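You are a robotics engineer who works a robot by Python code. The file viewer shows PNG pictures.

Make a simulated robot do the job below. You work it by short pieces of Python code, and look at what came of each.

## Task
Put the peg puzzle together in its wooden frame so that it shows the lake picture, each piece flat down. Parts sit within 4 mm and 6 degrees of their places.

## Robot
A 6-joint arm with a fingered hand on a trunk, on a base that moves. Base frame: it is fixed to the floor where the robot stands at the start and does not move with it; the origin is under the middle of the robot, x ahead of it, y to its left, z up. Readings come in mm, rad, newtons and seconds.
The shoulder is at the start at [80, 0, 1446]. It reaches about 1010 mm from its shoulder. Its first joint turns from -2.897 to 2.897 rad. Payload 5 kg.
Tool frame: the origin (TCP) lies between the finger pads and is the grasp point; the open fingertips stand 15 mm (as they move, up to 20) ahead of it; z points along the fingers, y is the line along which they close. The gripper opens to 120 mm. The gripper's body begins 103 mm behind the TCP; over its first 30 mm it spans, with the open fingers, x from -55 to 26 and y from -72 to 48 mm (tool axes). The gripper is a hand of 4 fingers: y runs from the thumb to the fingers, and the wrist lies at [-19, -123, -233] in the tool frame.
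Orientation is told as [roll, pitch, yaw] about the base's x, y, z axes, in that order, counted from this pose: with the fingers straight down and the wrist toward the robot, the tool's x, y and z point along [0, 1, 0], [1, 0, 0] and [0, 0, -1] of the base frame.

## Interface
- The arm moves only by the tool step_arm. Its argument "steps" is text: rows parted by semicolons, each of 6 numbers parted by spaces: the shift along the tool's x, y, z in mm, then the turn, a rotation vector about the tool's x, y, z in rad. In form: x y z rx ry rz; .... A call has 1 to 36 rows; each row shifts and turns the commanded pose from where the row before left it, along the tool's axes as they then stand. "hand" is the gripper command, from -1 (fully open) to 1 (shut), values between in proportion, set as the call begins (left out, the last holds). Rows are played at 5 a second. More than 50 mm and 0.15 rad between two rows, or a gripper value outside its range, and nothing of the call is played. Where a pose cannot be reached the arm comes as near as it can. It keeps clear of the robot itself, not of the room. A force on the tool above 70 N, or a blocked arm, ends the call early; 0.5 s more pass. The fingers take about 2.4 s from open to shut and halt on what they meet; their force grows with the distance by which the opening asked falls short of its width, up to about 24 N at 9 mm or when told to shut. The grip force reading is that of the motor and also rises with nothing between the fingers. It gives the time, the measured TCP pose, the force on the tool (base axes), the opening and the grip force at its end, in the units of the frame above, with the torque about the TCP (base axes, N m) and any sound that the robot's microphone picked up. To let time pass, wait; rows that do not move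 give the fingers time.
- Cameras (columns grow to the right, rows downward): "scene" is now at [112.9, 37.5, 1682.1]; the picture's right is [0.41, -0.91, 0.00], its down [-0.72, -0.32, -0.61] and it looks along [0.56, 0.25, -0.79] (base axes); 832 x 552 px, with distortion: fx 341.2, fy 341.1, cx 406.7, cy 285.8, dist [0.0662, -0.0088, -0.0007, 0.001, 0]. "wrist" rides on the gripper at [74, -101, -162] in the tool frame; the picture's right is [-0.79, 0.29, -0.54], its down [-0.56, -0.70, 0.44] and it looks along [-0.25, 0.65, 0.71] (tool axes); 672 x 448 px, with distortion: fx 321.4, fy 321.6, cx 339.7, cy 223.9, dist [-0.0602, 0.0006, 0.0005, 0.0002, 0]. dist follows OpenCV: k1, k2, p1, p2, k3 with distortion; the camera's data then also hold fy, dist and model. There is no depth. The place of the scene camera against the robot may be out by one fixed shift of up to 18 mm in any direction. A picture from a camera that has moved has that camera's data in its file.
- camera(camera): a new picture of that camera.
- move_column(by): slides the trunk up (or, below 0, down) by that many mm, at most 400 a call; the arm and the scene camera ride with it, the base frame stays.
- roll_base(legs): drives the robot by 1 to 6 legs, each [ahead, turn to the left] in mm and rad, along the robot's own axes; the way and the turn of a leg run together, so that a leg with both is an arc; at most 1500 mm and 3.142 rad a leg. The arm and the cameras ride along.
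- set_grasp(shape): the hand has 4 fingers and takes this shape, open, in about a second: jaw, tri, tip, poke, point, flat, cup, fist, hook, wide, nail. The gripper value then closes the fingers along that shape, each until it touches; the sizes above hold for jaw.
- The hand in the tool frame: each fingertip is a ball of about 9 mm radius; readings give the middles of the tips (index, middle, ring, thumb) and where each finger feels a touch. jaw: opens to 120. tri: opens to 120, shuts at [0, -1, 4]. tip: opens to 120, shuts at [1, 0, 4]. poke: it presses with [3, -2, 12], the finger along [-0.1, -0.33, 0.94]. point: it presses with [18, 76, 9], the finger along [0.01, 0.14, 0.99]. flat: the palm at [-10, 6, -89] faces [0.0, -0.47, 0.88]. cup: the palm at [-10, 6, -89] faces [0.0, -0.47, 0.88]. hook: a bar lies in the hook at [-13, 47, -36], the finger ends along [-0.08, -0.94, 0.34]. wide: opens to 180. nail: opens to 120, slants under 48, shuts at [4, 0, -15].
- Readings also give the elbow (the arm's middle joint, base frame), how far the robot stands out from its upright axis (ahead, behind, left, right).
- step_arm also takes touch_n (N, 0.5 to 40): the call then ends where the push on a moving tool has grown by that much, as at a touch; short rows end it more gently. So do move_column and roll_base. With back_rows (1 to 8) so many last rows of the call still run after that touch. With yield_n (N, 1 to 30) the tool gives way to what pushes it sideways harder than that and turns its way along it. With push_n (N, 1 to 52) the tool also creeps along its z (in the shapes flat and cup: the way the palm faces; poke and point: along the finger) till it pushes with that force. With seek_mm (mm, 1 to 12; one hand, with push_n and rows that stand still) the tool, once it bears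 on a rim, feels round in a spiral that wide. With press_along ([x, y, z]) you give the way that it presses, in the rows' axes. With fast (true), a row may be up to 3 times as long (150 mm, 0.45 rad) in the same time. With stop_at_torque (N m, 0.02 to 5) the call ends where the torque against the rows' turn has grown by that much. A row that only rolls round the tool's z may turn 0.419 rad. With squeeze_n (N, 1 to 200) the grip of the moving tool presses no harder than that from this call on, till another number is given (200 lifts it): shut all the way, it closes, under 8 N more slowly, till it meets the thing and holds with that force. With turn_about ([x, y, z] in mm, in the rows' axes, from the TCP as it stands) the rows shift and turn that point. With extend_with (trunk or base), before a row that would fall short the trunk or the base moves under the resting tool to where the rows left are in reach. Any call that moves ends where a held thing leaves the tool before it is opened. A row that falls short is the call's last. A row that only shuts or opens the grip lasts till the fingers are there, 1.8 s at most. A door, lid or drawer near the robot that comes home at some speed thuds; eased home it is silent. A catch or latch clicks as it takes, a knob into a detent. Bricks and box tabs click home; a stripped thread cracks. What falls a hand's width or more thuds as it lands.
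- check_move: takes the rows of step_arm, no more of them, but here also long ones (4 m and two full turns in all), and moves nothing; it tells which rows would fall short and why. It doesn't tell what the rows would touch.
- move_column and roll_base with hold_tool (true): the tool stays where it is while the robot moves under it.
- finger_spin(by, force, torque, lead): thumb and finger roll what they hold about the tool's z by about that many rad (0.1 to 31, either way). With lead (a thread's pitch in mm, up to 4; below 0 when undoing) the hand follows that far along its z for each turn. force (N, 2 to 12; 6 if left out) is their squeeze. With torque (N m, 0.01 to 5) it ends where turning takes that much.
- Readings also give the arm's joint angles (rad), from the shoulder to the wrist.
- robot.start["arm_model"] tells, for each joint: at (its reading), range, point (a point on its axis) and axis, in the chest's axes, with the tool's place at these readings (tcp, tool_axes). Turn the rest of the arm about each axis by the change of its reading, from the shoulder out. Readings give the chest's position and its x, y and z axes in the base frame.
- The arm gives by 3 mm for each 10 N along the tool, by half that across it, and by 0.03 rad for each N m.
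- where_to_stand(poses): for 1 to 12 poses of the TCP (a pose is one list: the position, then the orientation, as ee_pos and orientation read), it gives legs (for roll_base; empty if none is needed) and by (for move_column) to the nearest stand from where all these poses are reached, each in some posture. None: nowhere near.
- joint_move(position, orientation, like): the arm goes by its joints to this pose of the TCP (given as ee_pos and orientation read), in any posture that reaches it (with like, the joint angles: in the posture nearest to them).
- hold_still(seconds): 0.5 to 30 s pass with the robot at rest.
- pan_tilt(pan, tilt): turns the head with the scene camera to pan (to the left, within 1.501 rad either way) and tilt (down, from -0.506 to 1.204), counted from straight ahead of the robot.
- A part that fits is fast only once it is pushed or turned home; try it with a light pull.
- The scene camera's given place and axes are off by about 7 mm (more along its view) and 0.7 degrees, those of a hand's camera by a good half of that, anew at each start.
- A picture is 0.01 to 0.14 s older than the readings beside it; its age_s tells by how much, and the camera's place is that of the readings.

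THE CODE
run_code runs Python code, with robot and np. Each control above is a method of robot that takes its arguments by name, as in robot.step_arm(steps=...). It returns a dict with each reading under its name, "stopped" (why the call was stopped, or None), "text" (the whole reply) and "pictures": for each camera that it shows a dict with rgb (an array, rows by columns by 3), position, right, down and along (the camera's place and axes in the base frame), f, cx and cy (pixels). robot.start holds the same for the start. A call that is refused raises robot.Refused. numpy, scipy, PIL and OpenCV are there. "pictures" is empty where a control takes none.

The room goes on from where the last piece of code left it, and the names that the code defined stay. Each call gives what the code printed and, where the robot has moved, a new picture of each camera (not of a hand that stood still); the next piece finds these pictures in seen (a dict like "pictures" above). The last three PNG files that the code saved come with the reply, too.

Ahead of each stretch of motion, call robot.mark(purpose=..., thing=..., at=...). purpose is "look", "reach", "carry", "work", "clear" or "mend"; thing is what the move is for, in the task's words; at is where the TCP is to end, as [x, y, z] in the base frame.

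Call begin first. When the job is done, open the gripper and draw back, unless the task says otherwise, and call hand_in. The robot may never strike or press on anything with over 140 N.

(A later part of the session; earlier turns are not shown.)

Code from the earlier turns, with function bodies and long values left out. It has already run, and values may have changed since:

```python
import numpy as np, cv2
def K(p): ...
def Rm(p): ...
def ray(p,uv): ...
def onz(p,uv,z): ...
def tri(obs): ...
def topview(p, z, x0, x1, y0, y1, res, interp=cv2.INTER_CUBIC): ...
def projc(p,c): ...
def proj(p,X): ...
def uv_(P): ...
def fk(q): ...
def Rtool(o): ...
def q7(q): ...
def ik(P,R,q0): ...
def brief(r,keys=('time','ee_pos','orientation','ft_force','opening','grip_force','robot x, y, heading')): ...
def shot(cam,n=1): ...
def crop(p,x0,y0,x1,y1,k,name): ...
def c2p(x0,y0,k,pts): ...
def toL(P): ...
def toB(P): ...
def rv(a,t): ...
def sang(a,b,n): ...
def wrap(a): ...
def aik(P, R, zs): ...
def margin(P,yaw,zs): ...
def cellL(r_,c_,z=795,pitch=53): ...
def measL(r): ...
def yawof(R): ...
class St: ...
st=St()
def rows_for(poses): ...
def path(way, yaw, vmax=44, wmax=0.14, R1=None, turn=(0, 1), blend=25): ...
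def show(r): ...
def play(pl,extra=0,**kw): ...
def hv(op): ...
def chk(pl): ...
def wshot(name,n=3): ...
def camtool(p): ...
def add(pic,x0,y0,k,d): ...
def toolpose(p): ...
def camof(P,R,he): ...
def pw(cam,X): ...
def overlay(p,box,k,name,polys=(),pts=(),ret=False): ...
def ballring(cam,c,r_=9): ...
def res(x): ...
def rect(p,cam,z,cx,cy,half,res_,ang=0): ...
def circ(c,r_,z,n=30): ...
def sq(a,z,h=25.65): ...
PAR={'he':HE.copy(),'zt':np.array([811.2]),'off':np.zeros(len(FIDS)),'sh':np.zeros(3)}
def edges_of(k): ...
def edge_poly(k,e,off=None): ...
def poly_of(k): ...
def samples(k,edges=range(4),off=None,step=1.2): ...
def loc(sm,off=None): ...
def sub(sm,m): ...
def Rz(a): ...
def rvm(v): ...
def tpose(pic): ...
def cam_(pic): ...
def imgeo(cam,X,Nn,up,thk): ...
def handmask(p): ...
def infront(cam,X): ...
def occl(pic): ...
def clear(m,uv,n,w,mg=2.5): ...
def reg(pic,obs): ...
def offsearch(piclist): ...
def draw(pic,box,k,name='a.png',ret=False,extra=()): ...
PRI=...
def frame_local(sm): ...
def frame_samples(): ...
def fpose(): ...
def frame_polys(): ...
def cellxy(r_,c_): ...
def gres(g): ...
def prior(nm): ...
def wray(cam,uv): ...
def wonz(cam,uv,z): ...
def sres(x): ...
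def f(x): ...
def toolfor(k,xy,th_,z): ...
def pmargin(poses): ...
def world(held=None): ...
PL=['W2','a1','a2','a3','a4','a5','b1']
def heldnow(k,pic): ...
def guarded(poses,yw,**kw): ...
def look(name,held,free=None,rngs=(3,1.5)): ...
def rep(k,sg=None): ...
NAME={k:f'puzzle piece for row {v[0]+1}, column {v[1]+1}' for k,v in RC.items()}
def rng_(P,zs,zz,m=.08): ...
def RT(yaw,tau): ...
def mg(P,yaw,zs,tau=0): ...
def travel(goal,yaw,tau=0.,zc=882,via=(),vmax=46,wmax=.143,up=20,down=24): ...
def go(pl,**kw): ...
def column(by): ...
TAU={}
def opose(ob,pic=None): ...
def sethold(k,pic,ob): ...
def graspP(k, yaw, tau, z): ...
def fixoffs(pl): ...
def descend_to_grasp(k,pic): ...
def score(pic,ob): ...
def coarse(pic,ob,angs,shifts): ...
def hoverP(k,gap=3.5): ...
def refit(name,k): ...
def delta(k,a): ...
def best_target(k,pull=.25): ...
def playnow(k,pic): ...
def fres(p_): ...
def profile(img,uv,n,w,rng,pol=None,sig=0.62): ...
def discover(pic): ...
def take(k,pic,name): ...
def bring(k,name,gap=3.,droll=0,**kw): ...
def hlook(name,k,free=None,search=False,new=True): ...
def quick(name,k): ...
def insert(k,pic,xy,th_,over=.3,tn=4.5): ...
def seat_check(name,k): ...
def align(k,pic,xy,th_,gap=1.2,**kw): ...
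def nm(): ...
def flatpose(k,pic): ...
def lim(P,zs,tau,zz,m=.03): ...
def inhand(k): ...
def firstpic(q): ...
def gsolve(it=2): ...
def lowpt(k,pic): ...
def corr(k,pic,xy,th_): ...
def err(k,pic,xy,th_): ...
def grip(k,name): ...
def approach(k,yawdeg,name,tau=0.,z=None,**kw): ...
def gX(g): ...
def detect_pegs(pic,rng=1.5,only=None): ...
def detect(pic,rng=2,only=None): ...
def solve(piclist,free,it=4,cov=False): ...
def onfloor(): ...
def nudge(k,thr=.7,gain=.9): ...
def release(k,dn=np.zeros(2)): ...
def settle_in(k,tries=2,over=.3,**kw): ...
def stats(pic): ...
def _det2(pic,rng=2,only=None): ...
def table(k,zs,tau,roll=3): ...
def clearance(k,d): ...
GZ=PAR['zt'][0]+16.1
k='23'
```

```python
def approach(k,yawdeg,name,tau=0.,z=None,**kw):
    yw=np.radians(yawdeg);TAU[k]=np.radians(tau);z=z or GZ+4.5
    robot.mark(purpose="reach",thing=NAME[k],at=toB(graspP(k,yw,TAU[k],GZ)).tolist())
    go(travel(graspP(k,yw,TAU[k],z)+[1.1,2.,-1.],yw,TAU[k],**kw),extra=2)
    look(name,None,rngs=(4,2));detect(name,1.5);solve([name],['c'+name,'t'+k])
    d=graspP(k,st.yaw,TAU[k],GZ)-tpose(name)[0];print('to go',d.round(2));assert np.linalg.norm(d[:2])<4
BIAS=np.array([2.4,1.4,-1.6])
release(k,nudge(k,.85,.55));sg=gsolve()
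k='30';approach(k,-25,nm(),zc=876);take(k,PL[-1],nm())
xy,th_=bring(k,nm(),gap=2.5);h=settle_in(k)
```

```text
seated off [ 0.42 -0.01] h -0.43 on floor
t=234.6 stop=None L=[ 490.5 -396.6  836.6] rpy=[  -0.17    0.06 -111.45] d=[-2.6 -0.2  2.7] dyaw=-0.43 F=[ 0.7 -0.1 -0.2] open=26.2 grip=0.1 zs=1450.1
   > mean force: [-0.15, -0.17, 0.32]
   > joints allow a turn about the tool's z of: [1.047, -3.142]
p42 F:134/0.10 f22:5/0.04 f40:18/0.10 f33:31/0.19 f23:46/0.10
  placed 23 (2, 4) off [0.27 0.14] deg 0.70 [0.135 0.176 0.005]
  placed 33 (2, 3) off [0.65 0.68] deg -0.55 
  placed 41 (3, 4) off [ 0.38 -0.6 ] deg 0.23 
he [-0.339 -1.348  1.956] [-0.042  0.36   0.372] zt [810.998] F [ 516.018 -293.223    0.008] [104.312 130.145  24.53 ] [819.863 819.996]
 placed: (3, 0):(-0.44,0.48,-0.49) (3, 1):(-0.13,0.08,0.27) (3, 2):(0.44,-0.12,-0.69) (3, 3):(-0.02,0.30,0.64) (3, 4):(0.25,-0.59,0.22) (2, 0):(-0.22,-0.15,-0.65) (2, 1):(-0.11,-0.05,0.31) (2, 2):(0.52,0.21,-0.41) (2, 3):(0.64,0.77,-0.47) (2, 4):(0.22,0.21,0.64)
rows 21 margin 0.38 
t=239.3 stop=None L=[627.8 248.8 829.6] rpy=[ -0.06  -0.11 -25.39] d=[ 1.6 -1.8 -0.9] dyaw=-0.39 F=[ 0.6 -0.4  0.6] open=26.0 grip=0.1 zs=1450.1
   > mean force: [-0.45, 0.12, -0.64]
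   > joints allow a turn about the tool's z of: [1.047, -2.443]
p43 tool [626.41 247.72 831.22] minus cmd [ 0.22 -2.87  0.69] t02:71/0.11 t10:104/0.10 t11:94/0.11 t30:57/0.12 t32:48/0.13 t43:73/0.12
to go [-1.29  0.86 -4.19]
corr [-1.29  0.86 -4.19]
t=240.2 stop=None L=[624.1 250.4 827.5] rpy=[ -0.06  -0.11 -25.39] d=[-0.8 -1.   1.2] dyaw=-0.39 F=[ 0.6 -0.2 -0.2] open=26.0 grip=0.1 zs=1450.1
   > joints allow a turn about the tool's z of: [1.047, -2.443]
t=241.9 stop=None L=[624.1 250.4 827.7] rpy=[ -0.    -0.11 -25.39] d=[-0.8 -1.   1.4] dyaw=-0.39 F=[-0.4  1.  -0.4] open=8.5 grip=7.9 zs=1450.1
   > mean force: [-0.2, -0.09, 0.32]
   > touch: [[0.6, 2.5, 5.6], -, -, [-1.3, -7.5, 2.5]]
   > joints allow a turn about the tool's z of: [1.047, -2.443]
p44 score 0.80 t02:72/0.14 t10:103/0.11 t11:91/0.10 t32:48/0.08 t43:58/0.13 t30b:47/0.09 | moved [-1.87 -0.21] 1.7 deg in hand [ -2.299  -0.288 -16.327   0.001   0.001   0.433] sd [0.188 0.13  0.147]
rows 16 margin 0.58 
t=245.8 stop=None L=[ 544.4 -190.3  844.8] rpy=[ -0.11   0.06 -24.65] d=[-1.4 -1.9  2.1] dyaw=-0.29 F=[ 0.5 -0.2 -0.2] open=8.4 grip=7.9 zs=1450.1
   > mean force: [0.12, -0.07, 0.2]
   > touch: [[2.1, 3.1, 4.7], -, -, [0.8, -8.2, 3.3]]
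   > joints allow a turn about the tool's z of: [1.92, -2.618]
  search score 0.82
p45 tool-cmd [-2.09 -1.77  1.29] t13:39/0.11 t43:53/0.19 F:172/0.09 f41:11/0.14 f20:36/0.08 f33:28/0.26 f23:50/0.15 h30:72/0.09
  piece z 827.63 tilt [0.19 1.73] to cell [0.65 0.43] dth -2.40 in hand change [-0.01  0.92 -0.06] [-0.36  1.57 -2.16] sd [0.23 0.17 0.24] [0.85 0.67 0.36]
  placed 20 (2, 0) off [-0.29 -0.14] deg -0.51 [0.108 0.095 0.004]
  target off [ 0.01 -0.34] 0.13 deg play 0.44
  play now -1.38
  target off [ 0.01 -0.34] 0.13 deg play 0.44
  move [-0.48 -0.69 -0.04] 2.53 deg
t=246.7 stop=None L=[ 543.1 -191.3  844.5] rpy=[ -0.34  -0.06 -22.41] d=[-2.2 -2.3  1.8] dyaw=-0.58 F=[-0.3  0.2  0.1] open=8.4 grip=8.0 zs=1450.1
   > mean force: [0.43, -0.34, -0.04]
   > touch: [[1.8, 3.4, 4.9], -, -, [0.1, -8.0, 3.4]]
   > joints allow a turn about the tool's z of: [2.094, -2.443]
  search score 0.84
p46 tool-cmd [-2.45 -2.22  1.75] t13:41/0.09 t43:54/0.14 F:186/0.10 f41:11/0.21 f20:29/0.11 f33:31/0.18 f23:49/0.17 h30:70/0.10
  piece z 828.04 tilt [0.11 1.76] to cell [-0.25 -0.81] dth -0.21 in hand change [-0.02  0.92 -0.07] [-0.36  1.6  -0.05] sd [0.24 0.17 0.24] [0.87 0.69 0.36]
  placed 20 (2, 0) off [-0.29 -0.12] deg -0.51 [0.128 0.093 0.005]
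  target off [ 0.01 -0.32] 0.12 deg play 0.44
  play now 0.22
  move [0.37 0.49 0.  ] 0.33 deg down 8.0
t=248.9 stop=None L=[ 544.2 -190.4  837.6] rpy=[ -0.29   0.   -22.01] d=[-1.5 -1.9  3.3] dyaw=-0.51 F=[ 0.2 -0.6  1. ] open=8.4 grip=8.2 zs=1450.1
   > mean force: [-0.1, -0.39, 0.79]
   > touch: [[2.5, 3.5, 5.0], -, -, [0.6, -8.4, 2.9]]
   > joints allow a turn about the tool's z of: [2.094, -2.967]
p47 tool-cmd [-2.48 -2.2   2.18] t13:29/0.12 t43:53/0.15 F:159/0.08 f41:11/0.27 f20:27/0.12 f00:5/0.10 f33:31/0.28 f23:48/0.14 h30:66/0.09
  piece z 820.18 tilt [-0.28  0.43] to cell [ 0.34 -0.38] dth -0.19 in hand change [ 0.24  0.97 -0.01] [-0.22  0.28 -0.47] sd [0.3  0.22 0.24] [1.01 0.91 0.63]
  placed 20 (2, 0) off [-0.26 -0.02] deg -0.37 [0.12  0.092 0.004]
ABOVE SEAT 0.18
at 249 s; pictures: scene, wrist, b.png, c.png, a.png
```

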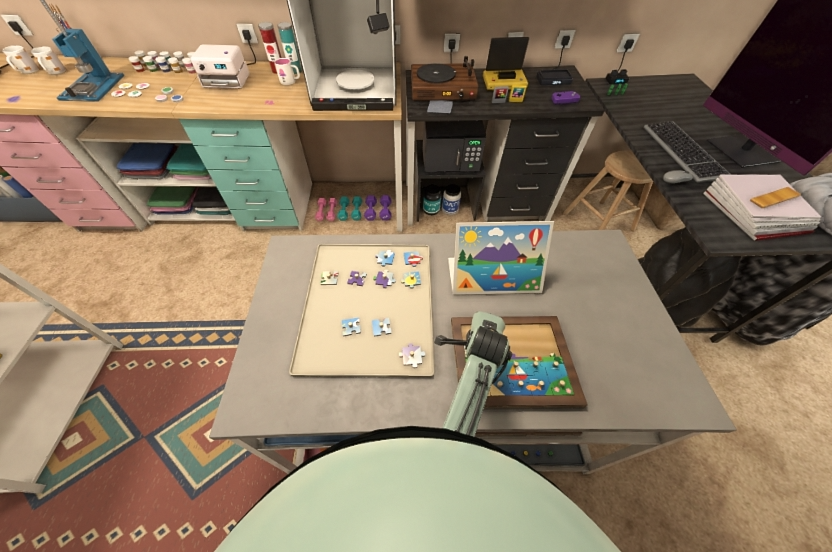

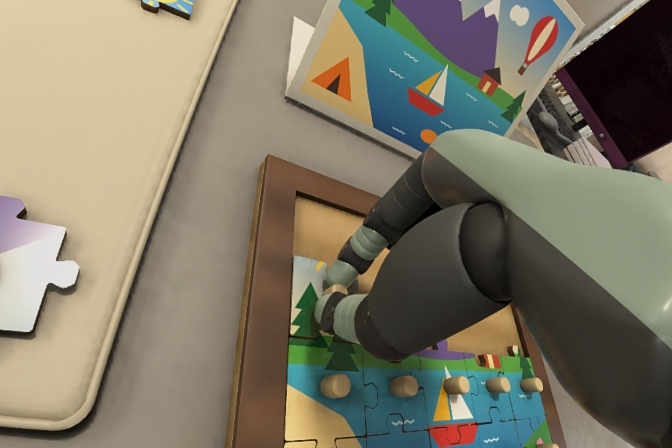

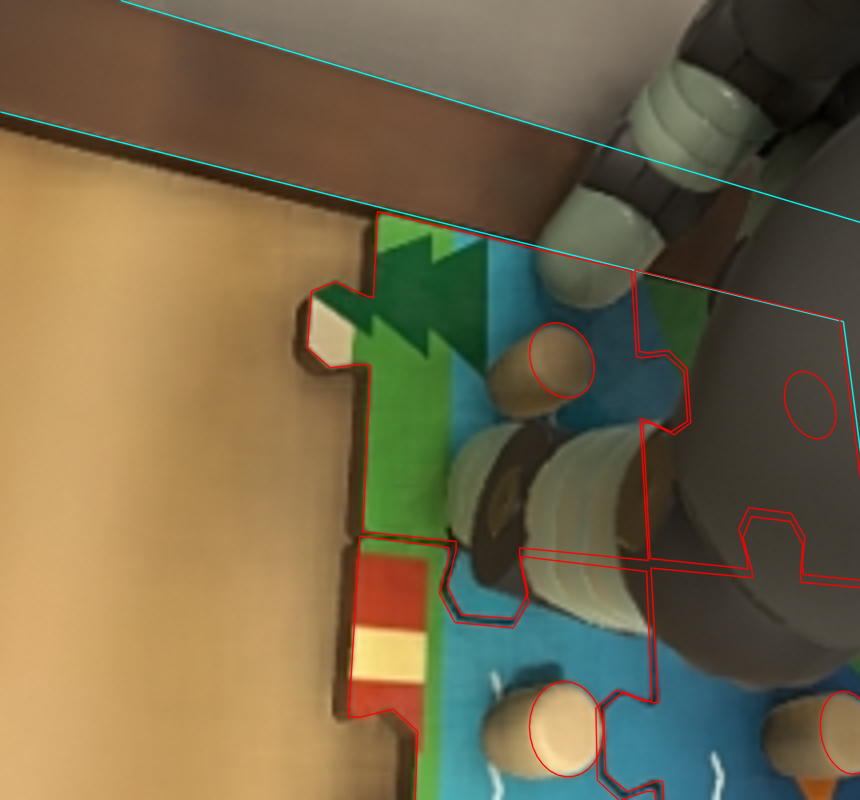

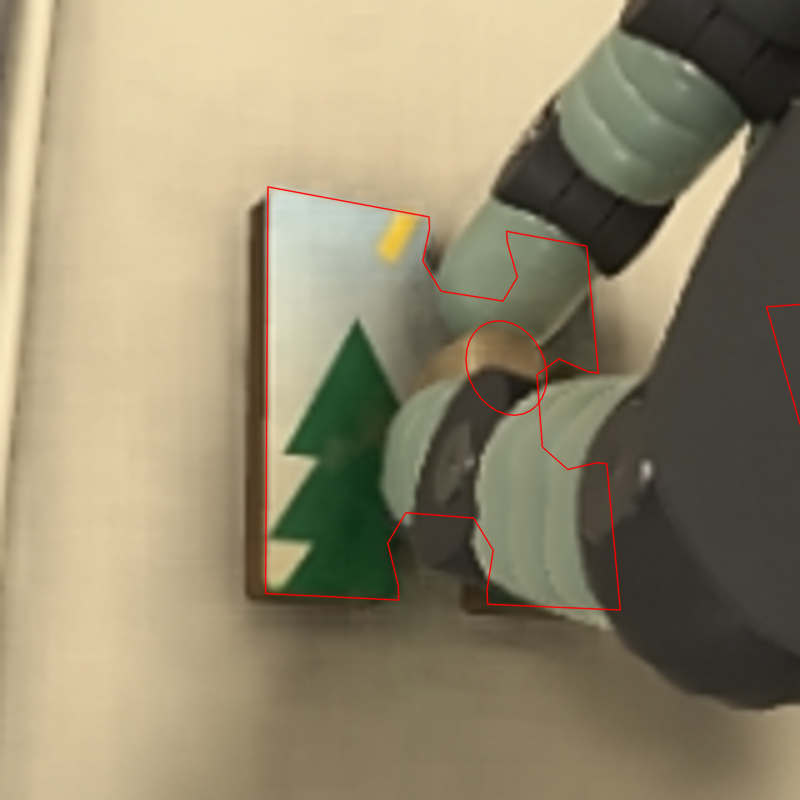

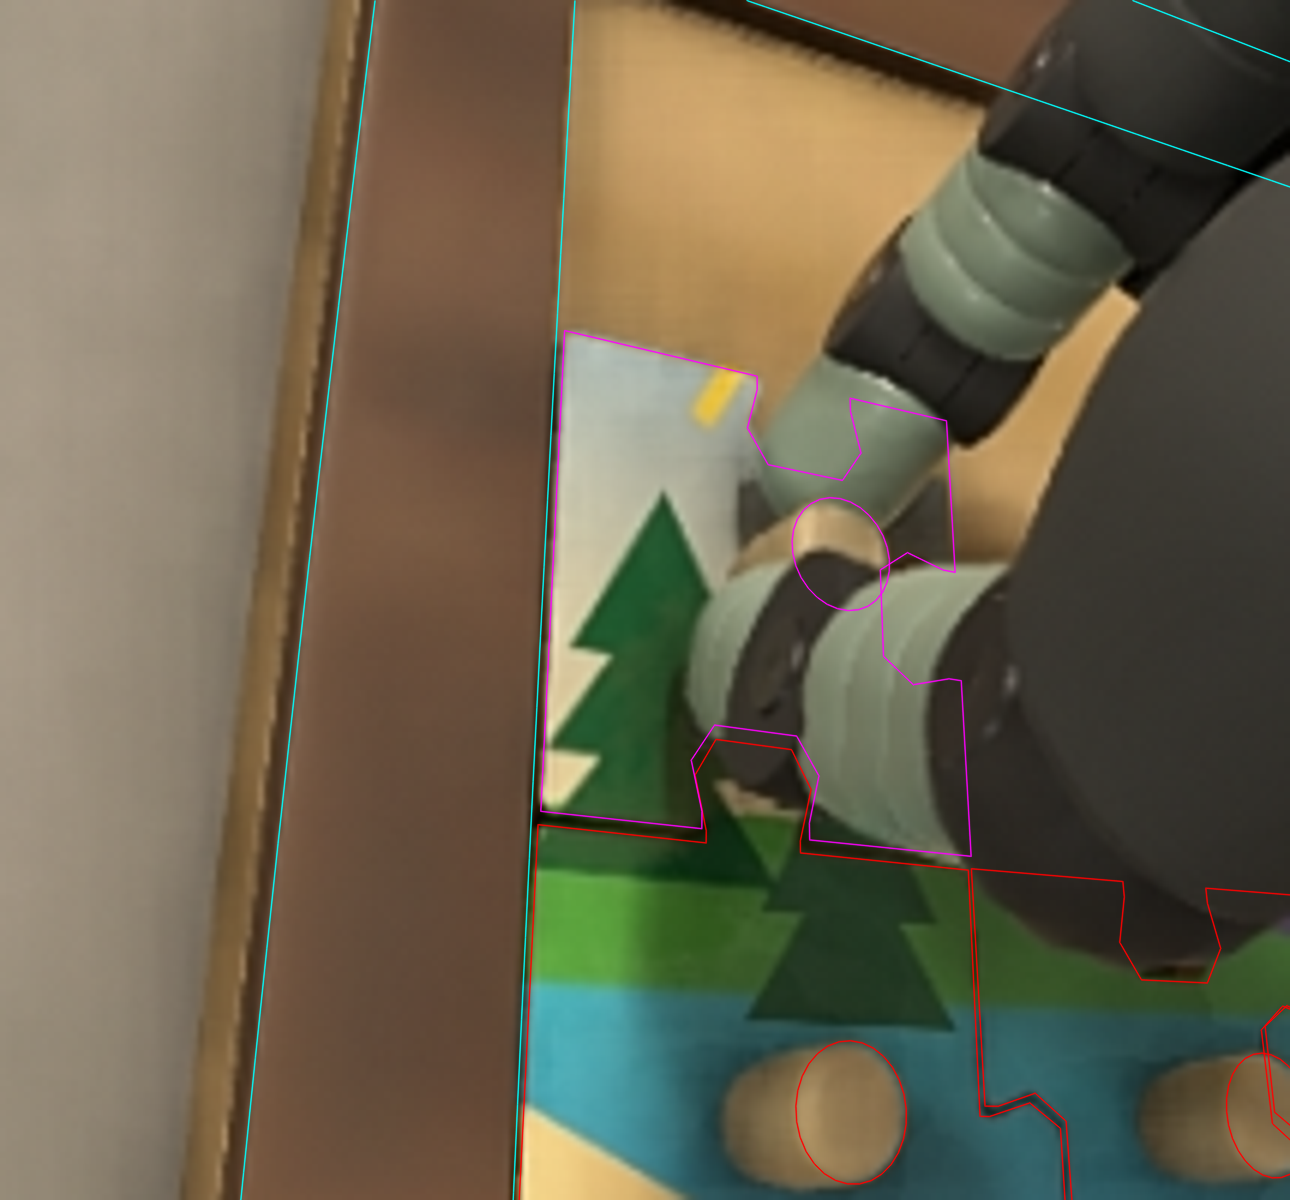

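```python
release(k,nudge(k,.85,.55)); sg=gsolve()
k='12'; approach(k,-55,nm(),tau=15,zc=876); take(k,PL[-1],nm())
xy,th_=bring(k,nm(),gap=2.5); h=settle_in(k)
```

```text
seated off [ 0.41 -0.48] h 0.18 on floor
t=250.7 stop=None L=[ 544.2 -190.4  837.4] rpy=[ -0.29   0.   -22.01] d=[-1.5 -1.9  3.1] dyaw=-0.51 F=[ 0.6 -0.1  0. ] open=25.7 grip=0.1 zs=1450.1
   > mean force: [-0.01, -0.1, 0.31]
   > joints allow a turn about the tool's z of: [2.094, -2.967]
p48 F:157/0.10 f41:11/0.27 f20:27/0.14 f00:5/0.04 f33:31/0.14 f23:48/0.15 f30:47/0.09
  placed 30 (1, 0) off [-0.17 -0.44] deg -0.69 [0.121 0.1   0.005]
  placed 20 (2, 0) off [-0.3   0.02] deg -0.19 
he [-0.349 -1.331  2.014] [-0.039  0.363  0.376] zt [810.897] F [ 516.032 -293.225    0.008] [104.331 130.176  24.53 ] [819.758 819.89 ]
 placed: (3, 0):(-0.45,0.51,-0.49) (3, 1):(-0.13,0.10,0.28) (3, 2):(0.45,-0.12,-0.75) (3, 3):(-0.04,0.25,0.66) (3, 4):(0.24,-0.30,0.54) (2, 0):(-0.36,0.06,-0.00) (2, 1):(-0.08,0.00,0.30) (2, 2):(0.57,0.22,-0.45) (2, 3):(0.44,0.53,-0.35) (2, 4):(0.13,0.02,0.74) (1, 0):(-0.23,-0.42,-0.83)
rows 14 margin 0.32 
t=254.0 stop=None L=[799.6  62.7 831.9] rpy=[ 14.9   -0.23 -55.07] d=[-0.9 -3.3  1.7] dyaw=-0.07 F=[-0.8 -0.4 -0.3] open=25.7 grip=0.1 zs=1450.1
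   > mean force: [-0.35, -0.18, -0.32]
   > joints allow a turn about the tool's z of: [0.349, -1.745]
p49 tool [799.74  62.83 831.34] minus cmd [-0.72 -3.14  1.14] t02:117/0.08 t03:90/0.06 t10:19/0.11 t11:118/0.14 t12:60/0.10
to go [-0.38  1.2  -4.61]
corr [-0.38  1.2  -4.61]
t=254.9 stop=None L=[800.2  64.4 828.2] rpy=[ 14.9   -0.23 -55.07] d=[ 0.1 -2.8  2.6] dyaw=-0.07 F=[0.4 1.1 0.2] open=25.7 grip=0.0 zs=1450.1
   > joints allow a turn about the tool's z of: [0.349, -1.745]
t=256.6 stop=None L=[800.3  64.4 827.7] rpy=[ 14.9   -0.23 -55.07] d=[ 0.3 -2.7  2.1] dyaw=-0.07 F=[-0.4  0.   0.4] open=6.2 grip=8.0 zs=1450.1
   > mean force: [0.07, 0.09, -0.09]
   > touch: [[2.5, 2.6, 5.3], -, -, [0.1, -8.2, 3.9]]
   > joints allow a turn about the tool's z of: [0.349, -1.745]
p50 score 0.81 t02:119/0.10 t03:90/0.06 t10:16/0.10 t11:119/0.13 t12b:67/0.12 | moved [-0.64  1.  ] 3.3 deg in hand [ -2.694   2.099 -16.075   0.003   0.004  -0.69 ] sd [0.052 0.042 0.119]
rows 17 margin 0.29 
t=260.7 stop=None L=[ 546.5 -240.3  844.7] rpy=[14.95 -0.06 39.71] d=[-1.  -0.8  2.3] dyaw=-0.29 F=[-0.2 -0.9  0.3] open=5.1 grip=7.1 zs=1450.1
   > mean force: [0.26, 0.41, -0.4]
   > touch: [[2.3, 2.9, 5.3], -, -, [1.7, -8.5, 4.5]]
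   > joints allow a turn about the tool's z of: [3.316, -0.524]
  search score 0.60
p51 tool-cmd [-2.17 -2.07  2.01] F:198/0.10 f21:54/0.12 f01:23/0.06 f20:27/0.10 f42:9/0.06 f00:31/0.13 f30:60/0.10 h12:86/0.15
  piece z 828.23 tilt [-1.87  0.79] to cell [ 0.05 -0.8 ] dth -2.02 in hand change [-0.26  0.05 -0.06] [-0.85  1.7  -1.64] sd [0.19 0.1  0.24] [0.72 0.64 0.28]
  placed 30 (1, 0) off [-0.23 -0.43] deg -0.87 [0.098 0.101 0.004]
  placed 42 (2, 1) off [-0.04  0.03] deg 0.19 [0.104 0.133 0.005]
  target off [-0.27 -0.25] -0.10 deg play 0.04
  play now -1.22
  target off [-0.27 -0.25] -0.10 deg play 0.04
  move [-0.29  0.77 -0.61] 1.92 deg
t=261.6 stop=None L=[ 544.6 -239.2  843.6] rpy=[14.9  -0.17 41.65] d=[-2.6 -0.5  1.8] dyaw=-0.26 F=[0.2 0.3 0.3] open=5.1 grip=7.4 zs=1450.1
   > mean force: [0.2, -0.17, -0.33]
   > touch: [[2.7, 2.8, 5.9], -, -, [0.4, -7.7, 4.4]]
   > joints allow a turn about the tool's z of: [3.316, -0.524]
  search score 0.63
p52 tool-cmd [-2.01 -2.11  1.47] F:197/0.11 f21:54/0.10 f01:25/0.15 f20:27/0.09 f00:31/0.15 f30:55/0.10 h12:85/0.24
  piece z 827.08 tilt [-2.25  0.51] to cell [-0.23 -0.01] dth 0.39 in hand change [-0.27  0.3  -0.05] [-1.33  1.73  0.42] sd [0.2  0.13 0.24] [0.73 0.68 0.31]
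  placed 30 (1, 0) off [-0.25 -0.39] deg -0.85 [0.106 0.103 0.004]
  placed 42 (2, 1) off [-0.1   0.03] deg 0.30 [0.129 0.134 0.006]
  target off [-0.29 -0.21] -0.10 deg play 0.05
  play now -0.37
  move [-0.03 -0.1   0.  ] -0.49 deg down 7.2
t=263.8 stop=None L=[ 544.5 -241.   837.1] rpy=[14.95 -0.11 41.08] d=[-2.6 -2.2  2.8] dyaw=-0.34 F=[-0.4 -0.4  2.9] open=5.0 grip=7.3 zs=1448.7
   > mean force: [0.37, -0.4, 2.64]
   > touch: [[0.7, 3.2, 6.2], -, -, [1.0, -7.9, 3.7]]
   > joints allow a turn about the tool's z of: [3.316, -0.349]
p53 tool-cmd [-2.45 -1.87  2.34] F:201/0.09 f21:54/0.20 f01:24/0.16 f20:27/0.10 f00:31/0.17 f30:56/0.23 h12:43/0.18
  piece z 820.52 tilt [-0.16  0.08] to cell [-0.32  0.61] dth -0.56 in hand change [0.3  0.38 0.01] [-0.07  0.09 -0.48] sd [0.26 0.23 0.25] [1.07 0.98 0.56]
  placed 30 (1, 0) off [0.09 0.18] deg -0.73 [0.107 0.095 0.004]
  placed 42 (2, 1) off [-0.06  0.14] deg 0.30 [0.124 0.136 0.006]
ABOVE SEAT 0.63
at 264 s; pictures: scene, wrist, b.png, c.png, a.png
```

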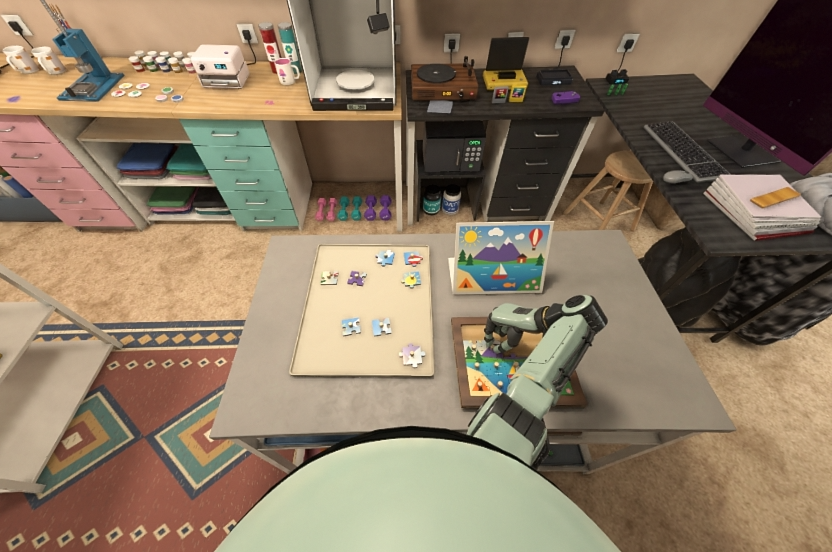

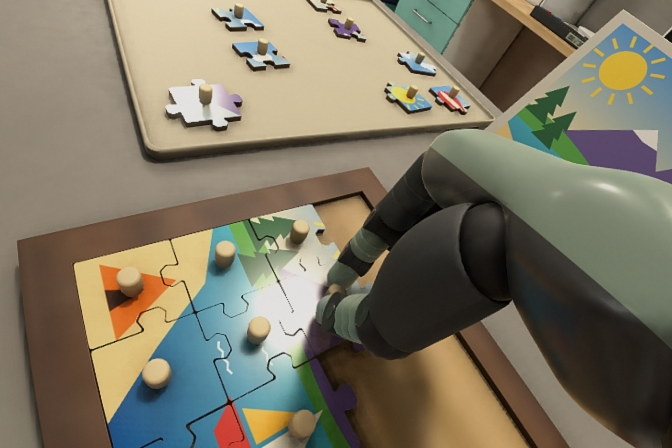

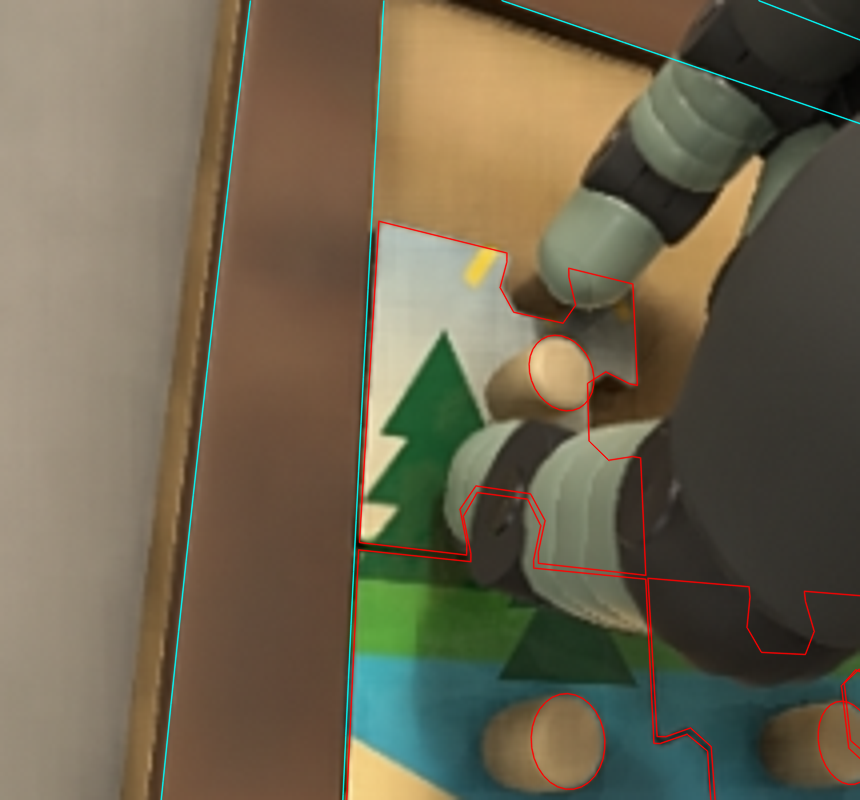

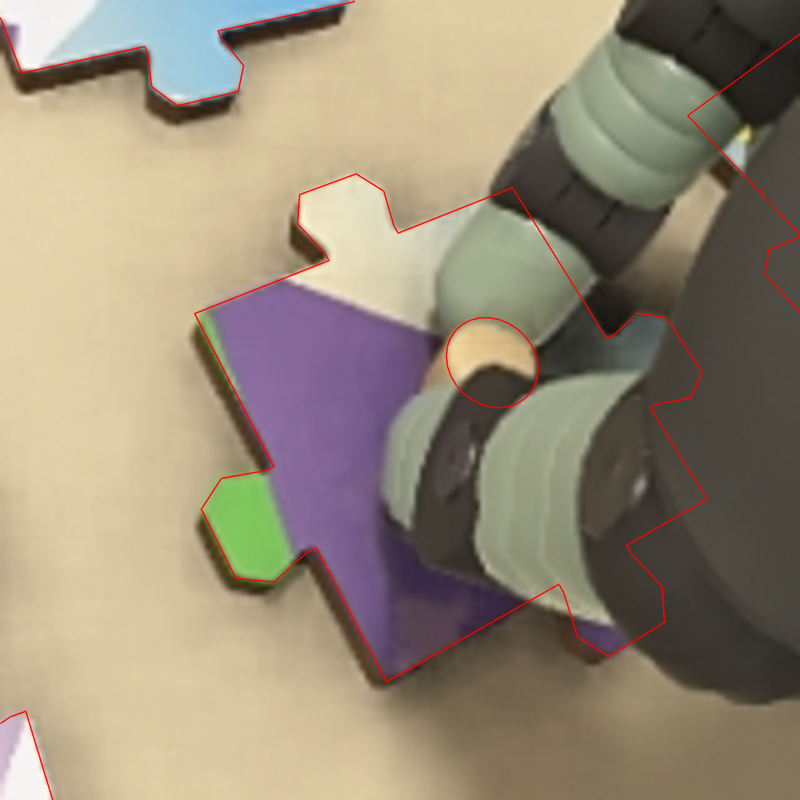

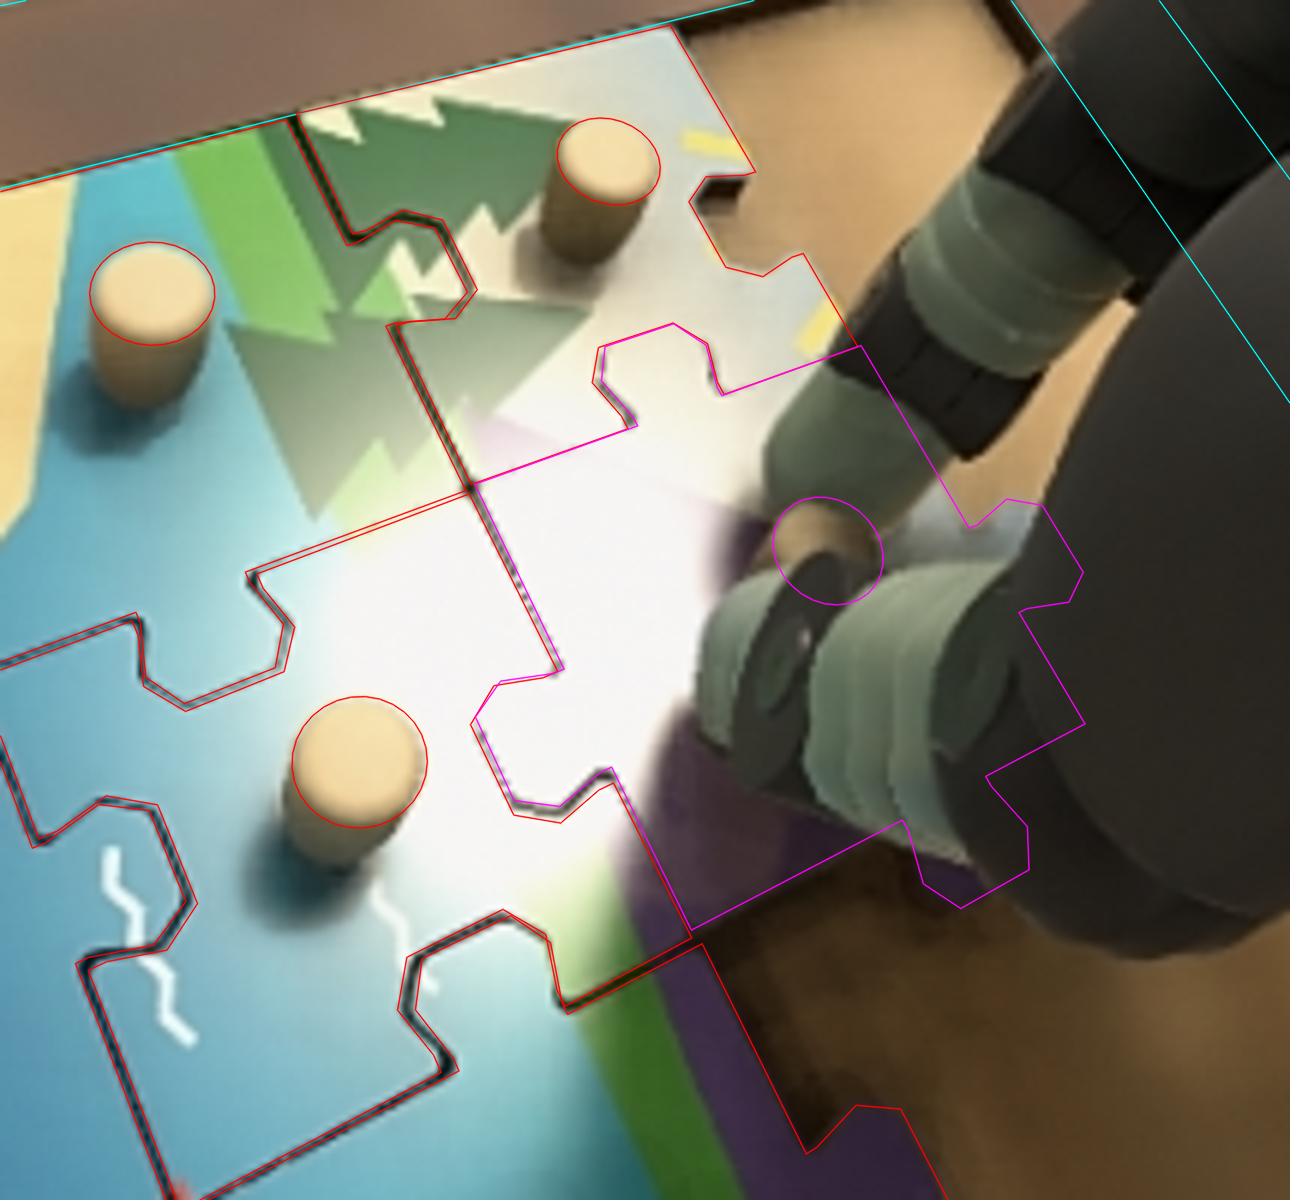

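```python
release(k,nudge(k,.85,.55)); sg=gsolve()
k='11'; yw=np.radians(-75); TAU[k]=np.radians(15); dz=104
print(PAR['t'+k])
robot.mark(purpose="reach",thing=NAME[k],at=toB(graspP(k,yw,TAU[k],GZ)).tolist())
go(travel(graspP(k,yw,TAU[k],846+dz)+[1.1,2.,-1.],yw,TAU[k],zc=900))
column(-dz); r=robot.hold_still(seconds=.5); st.last=r; show(r)
look(nm(),None,rngs=(4,2))
d=graspP(k,st.yaw,TAU[k],GZ)-tpose(PL[-1])[0];print('to go',d.round(2))
draw(PL[-1],(200,150,480,420),4)
```

```text
seated off [-0.01  0.76] h 0.63 on floor
t=265.6 stop=None L=[ 544.8 -240.4  835.9] rpy=[14.95 -0.11 41.08] d=[-2.3 -1.5  1.6] dyaw=-0.34 F=[0.7 0.4 0.2] open=25.6 grip=0.1 zs=1448.7
   > mean force: [0.06, -0.29, 0.78]
   > joints allow a turn about the tool's z of: [3.316, -0.349]
p54 F:203/0.08 f21:54/0.08 f01:24/0.11 f20:27/0.12 f00:31/0.12 f30:56/0.11
  placed 12 (1, 1) off [-0.26  0.38] deg -0.56 [0.228 0.164 0.012]
  placed 30 (1, 0) off [0.17 0.33] deg -0.68 
  placed 42 (2, 1) off [-0.06  0.23] deg 0.30 
he [-0.342 -1.335  1.892] [-0.038  0.355  0.38 ] zt [811.044] F [ 516.01  -293.195    0.008] [104.3   130.156  24.521] [819.92  820.011]
 placed: (3, 0):(-0.42,0.37,-0.38) (3, 1):(-0.13,0.13,0.24) (3, 2):(0.45,-0.13,-0.76) (3, 3):(-0.04,0.23,0.65) (3, 4):(0.26,-0.34,0.65) (2, 0):(-0.32,0.03,-0.06) (2, 1):(-0.05,0.31,0.30) (2, 2):(0.51,0.02,-0.19) (2, 3):(0.43,0.49,-0.34) (2, 4):(0.12,-0.01,0.75) (1, 0):(0.22,0.38,-0.65) (1, 1):(-0.28,0.36,-0.56)
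[802.1   155.823  -1.767]
rows 19 margin 0.29 
t=269.7 stop=None L=[802.  153.7 952. ] rpy=[ 14.73  -0.29 -75.35] d=[ 0.2 -2.5  3.3] dyaw=-0.35 F=[0.7 0.3 0.6] open=25.7 grip=0.0 zs=1448.8
   > joints allow a turn about the tool's z of: [0.175, -2.967]
t=271.4 stop=None L=[801.4 153.1 846.9] rpy=[ 14.73  -0.06 -75.24] d=[-0.4 -3.1  2.2] dyaw=-0.24 F=[ 1.1  0.1 -0.4] open=25.7 grip=0.0 zs=1347.7
t=271.9 stop=None L=[800.6 153.3 846.5] rpy=[ 14.73  -0.06 -75.24] d=[-1.2 -2.9  1.8] dyaw=-0.24 F=[0.5 1.  0.6] open=25.7 grip=0.0 zs=1347.7
   > mean force: [-0.13, 0.1, 0.37]
p55 tool [800.85 152.95 846.03] minus cmd [-0.96 -3.25  1.35] t02:117/0.08 t03:101/0.05 t10:71/0.11 t11:74/0.12 t31:20/0.10 t32:58/0.07 F:140/0.09
to go [ -0.14   1.25 -19.33]
at 272 s; pictures: scene, wrist, b.png, a.png
```

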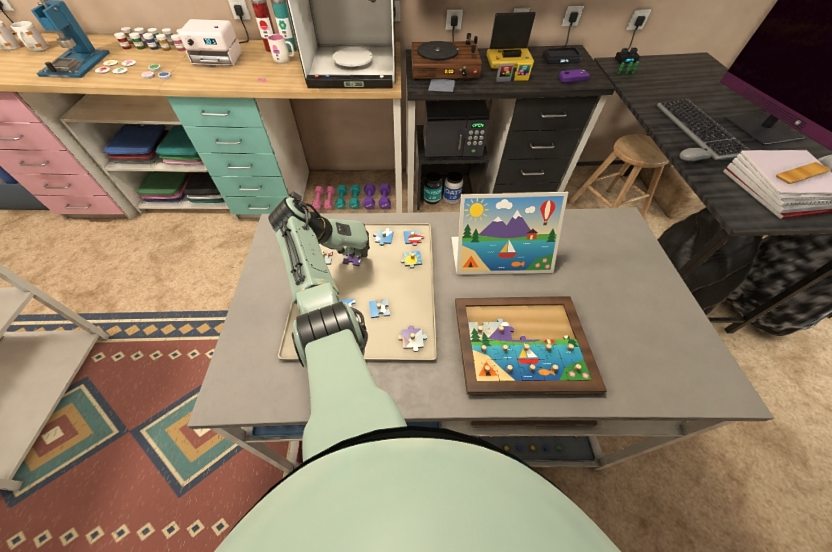

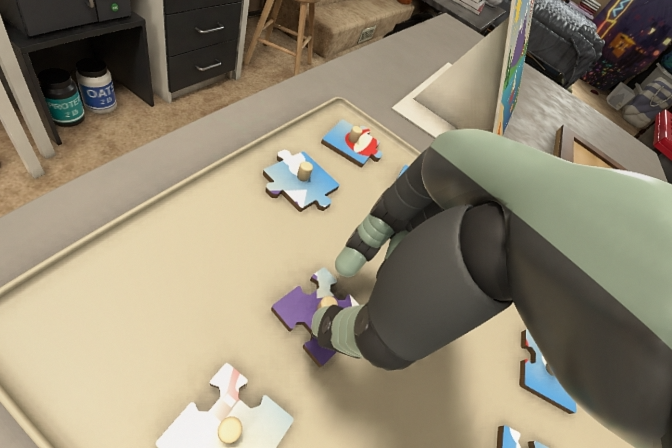

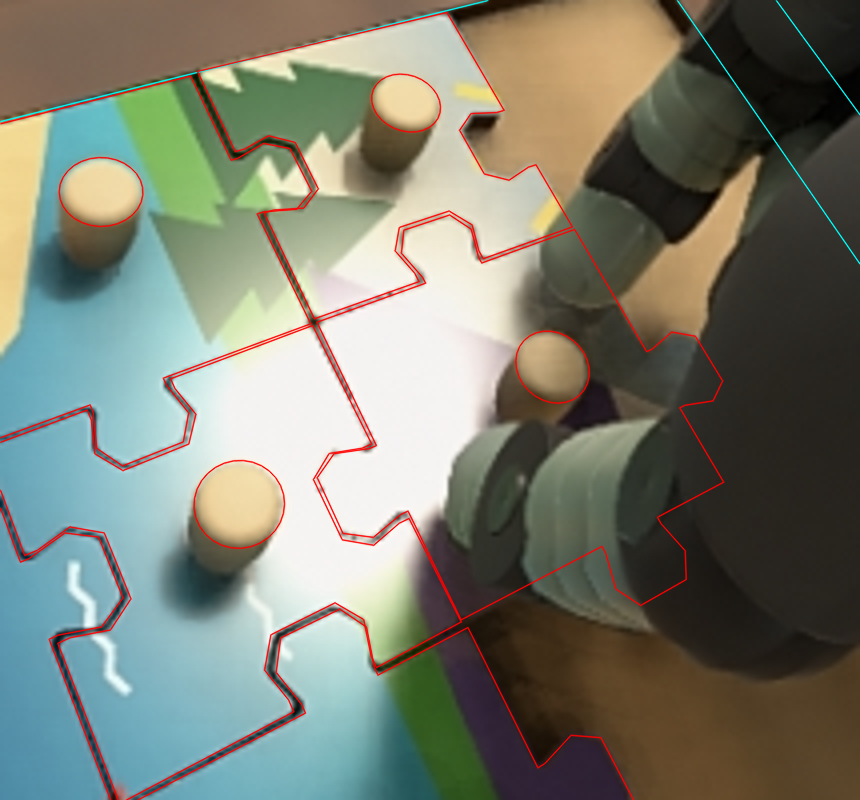

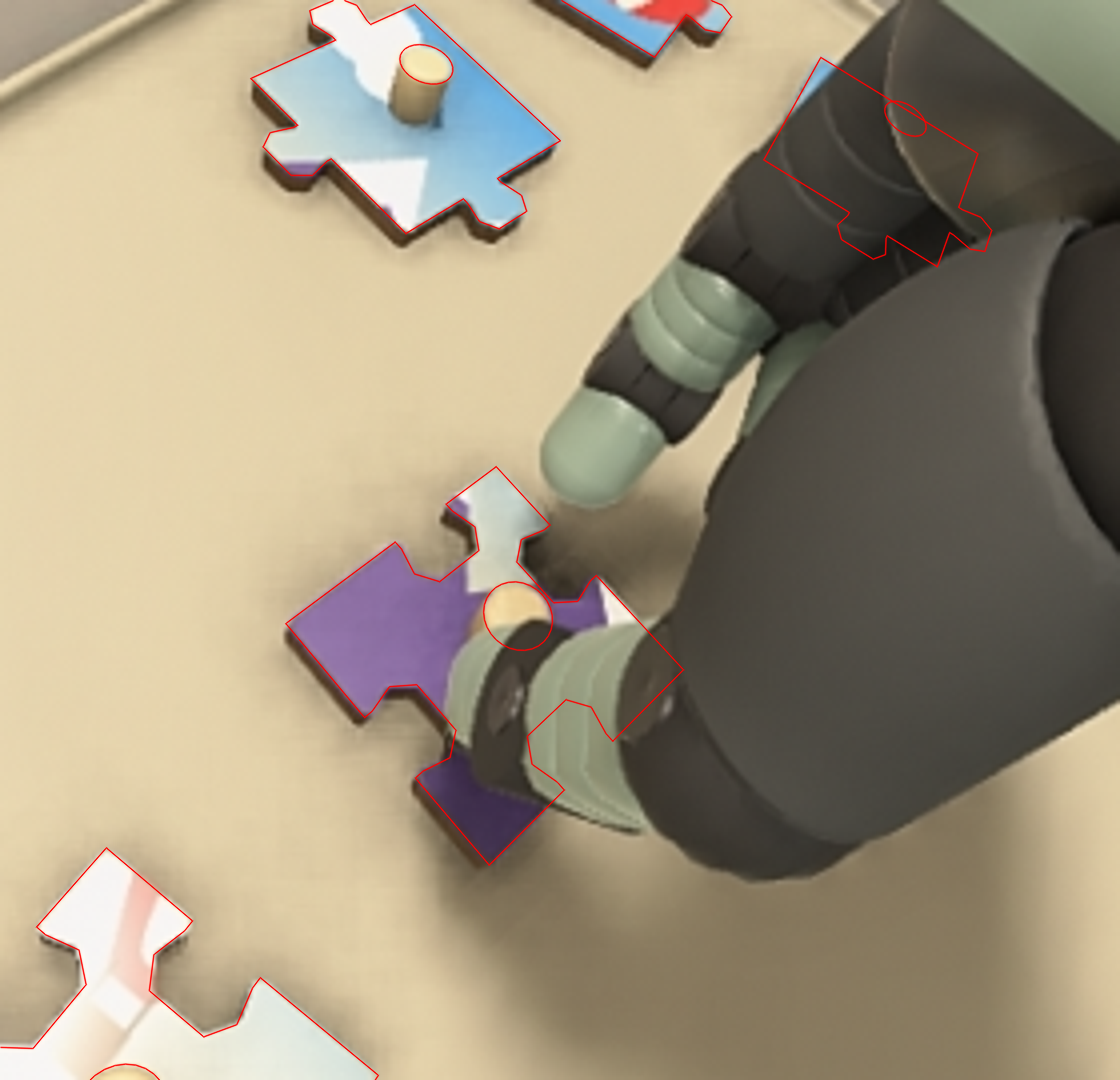

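```python
detect(PL[-1],1.5);solve([PL[-1]],['c'+PL[-1],'t'+k])
take(k,PL[-1],nm())
xy,th_=bring(k,nm(),gap=2.5); h=settle_in(k)
```

```text
corr [ -0.18   1.3  -19.32]
t=273.1 stop=None L=[800.3 152.9 827.4] rpy=[ 14.84  -0.11 -75.35] d=[-1.4 -4.7  2. ] dyaw=-0.35 F=[0.4 0.3 0.2] open=25.7 grip=0.1 zs=1347.7
   > joints allow a turn about the tool's z of: [0.175, -2.793]
t=275.1 stop=None L=[800.3 152.9 827.4] rpy=[ 14.84  -0.11 -75.35] d=[-1.4 -4.7  2. ] dyaw=-0.35 F=[ 0.1  0.3 -0.4] open=7.0 grip=7.5 zs=1347.7
   > mean force: [0.0, -0.14, -0.03]
   > touch: [[2.2, 4.5, 5.0], -, -, [0.0, -6.7, 3.4]]
   > joints allow a turn about the tool's z of: [0.175, -2.793]
p56 score 0.79 t02:112/0.09 t03:101/0.06 t10:73/0.13 t13:17/0.07 t31:26/0.10 t32:12/0.05 F:192/0.09 f23:33/0.49 t11b:53/0.09 | moved [ 0.36 -0.8 ] 5.3 deg in hand [ -0.697   2.374 -15.445   0.004   0.003  -0.361] sd [0.042 0.055 0.089]
rows 18 margin 0.20 
t=279.5 stop=None L=[ 541.9 -294.9  844.7] rpy=[14.73  0.   20.74] d=[-4.  -1.3  2.8] dyaw=-0.42 F=[ 0.6 -0.3 -0.7] open=4.9 grip=7.9 zs=1347.7
   > mean force: [-0.16, -0.02, -0.28]
   > touch: [[3.2, 4.9, 4.4], -, -, [1.9, -6.2, 4.4]]
   > joints allow a turn about the tool's z of: [2.269, -1.047]
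  search score 0.71
p57 tool-cmd [-3.53 -1.77  1.67] F:235/0.12 f21:53/0.14 f01:27/0.06 f20:27/0.15 f33:31/0.21 f23:17/0.18 f30:58/0.12 f12:35/0.07 h11:82/0.09
  piece z 828.00 tilt [-0.36  0.97] to cell [-1.46  0.5 ] dth -4.27 in hand change [-0.03  0.98 -0.06] [ 0.07  0.94 -3.9 ] sd [0.17 0.09 0.24] [0.75 0.46 0.26]
  placed 12 (1, 1) off [-0.26  0.44] deg -0.47 [0.099 0.135 0.004]
  placed 00 (2, 2) off [0.46 0.01] deg -0.19 [0.14  0.139 0.006]
  target off [0.08 0.09] 0.35 deg play -0.06
  play now -3.19
  target off [0.08 0.09] 0.35 deg play -0.06
  move [ 1.82 -0.23 -0.72] 4.62 deg
t=280.6 stop=None L=[ 545.1 -295.4  843.3] rpy=[14.67  0.   25.44] d=[-2.6 -1.6  2.2] dyaw=-0.34 F=[ 0.1 -0.4  0.1] open=4.9 grip=7.3 zs=1347.7
   > mean force: [0.23, 0.01, 0.07]
   > touch: [[3.0, 4.9, 5.9], -, -, [1.1, -6.6, 4.6]]
   > joints allow a turn about the tool's z of: [2.269, -1.047]
  search score 0.67
p58 tool-cmd [-3.78 -2.23  1.82] F:242/0.14 f21:54/0.10 f01:27/0.06 f22:7/0.41 f20:27/0.13 f33:32/0.22 f23:6/0.16 f30:58/0.12 f12:33/0.09 h11:84/0.09
  piece z 827.44 tilt [-0.37  0.94] to cell [-0.1  -0.33] dth 0.34 in hand change [-0.03  1.01 -0.05] [0.09 0.95 0.05] sd [0.18 0.09 0.24] [0.77 0.46 0.28]
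  placed 12 (1, 1) off [-0.25  0.43] deg -0.45 [0.104 0.142 0.004]
  placed 00 (2, 2) off [0.53 0.1 ] deg -0.19 [0.144 0.144 0.006]
  target off [0.12 0.12] 0.32 deg play -0.08
  play now -0.31
  move [0.27 0.47 0.  ] -0.02 deg down 7.4
t=282.8 stop=None L=[ 545.2 -295.8  836.2] rpy=[14.67  0.   25.32] d=[-2.8 -2.5  2.8] dyaw=-0.43 F=[1.1 0.2 1.3] open=4.9 grip=8.2 zs=1347.7
   > mean force: [0.36, -0.42, 1.33]
   > touch: [[2.5, 5.1, 5.2], -, -, [2.5, -6.9, 3.5]]
   > joints allow a turn about the tool's z of: [2.269, -0.873]
p59 tool-cmd [-3.56 -2.52  2.28] F:230/0.13 f21:54/0.12 f01:27/0.07 f22:6/0.42 f20:27/0.17 f33:32/0.19 f23:6/0.16 f30:58/0.12 f12:31/0.12 h11:83/0.14
  piece z 820.24 tilt [0.28 0.13] to cell [0.47 0.02] dth 0.30 in hand change [0.12 1.13 0.02] [ 0.36 -0.02 -0.01] sd [0.27 0.18 0.24] [1.01 0.58 0.57]
  placed 12 (1, 1) off [-0.03  0.37] deg -0.31 [0.107 0.153 0.005]
  placed 00 (2, 2) off [0.48 0.1 ] deg -0.19 [0.139 0.139 0.006]
ABOVE SEAT 0.23
at 283 s; pictures: scene, wrist, c.png, a.png
```

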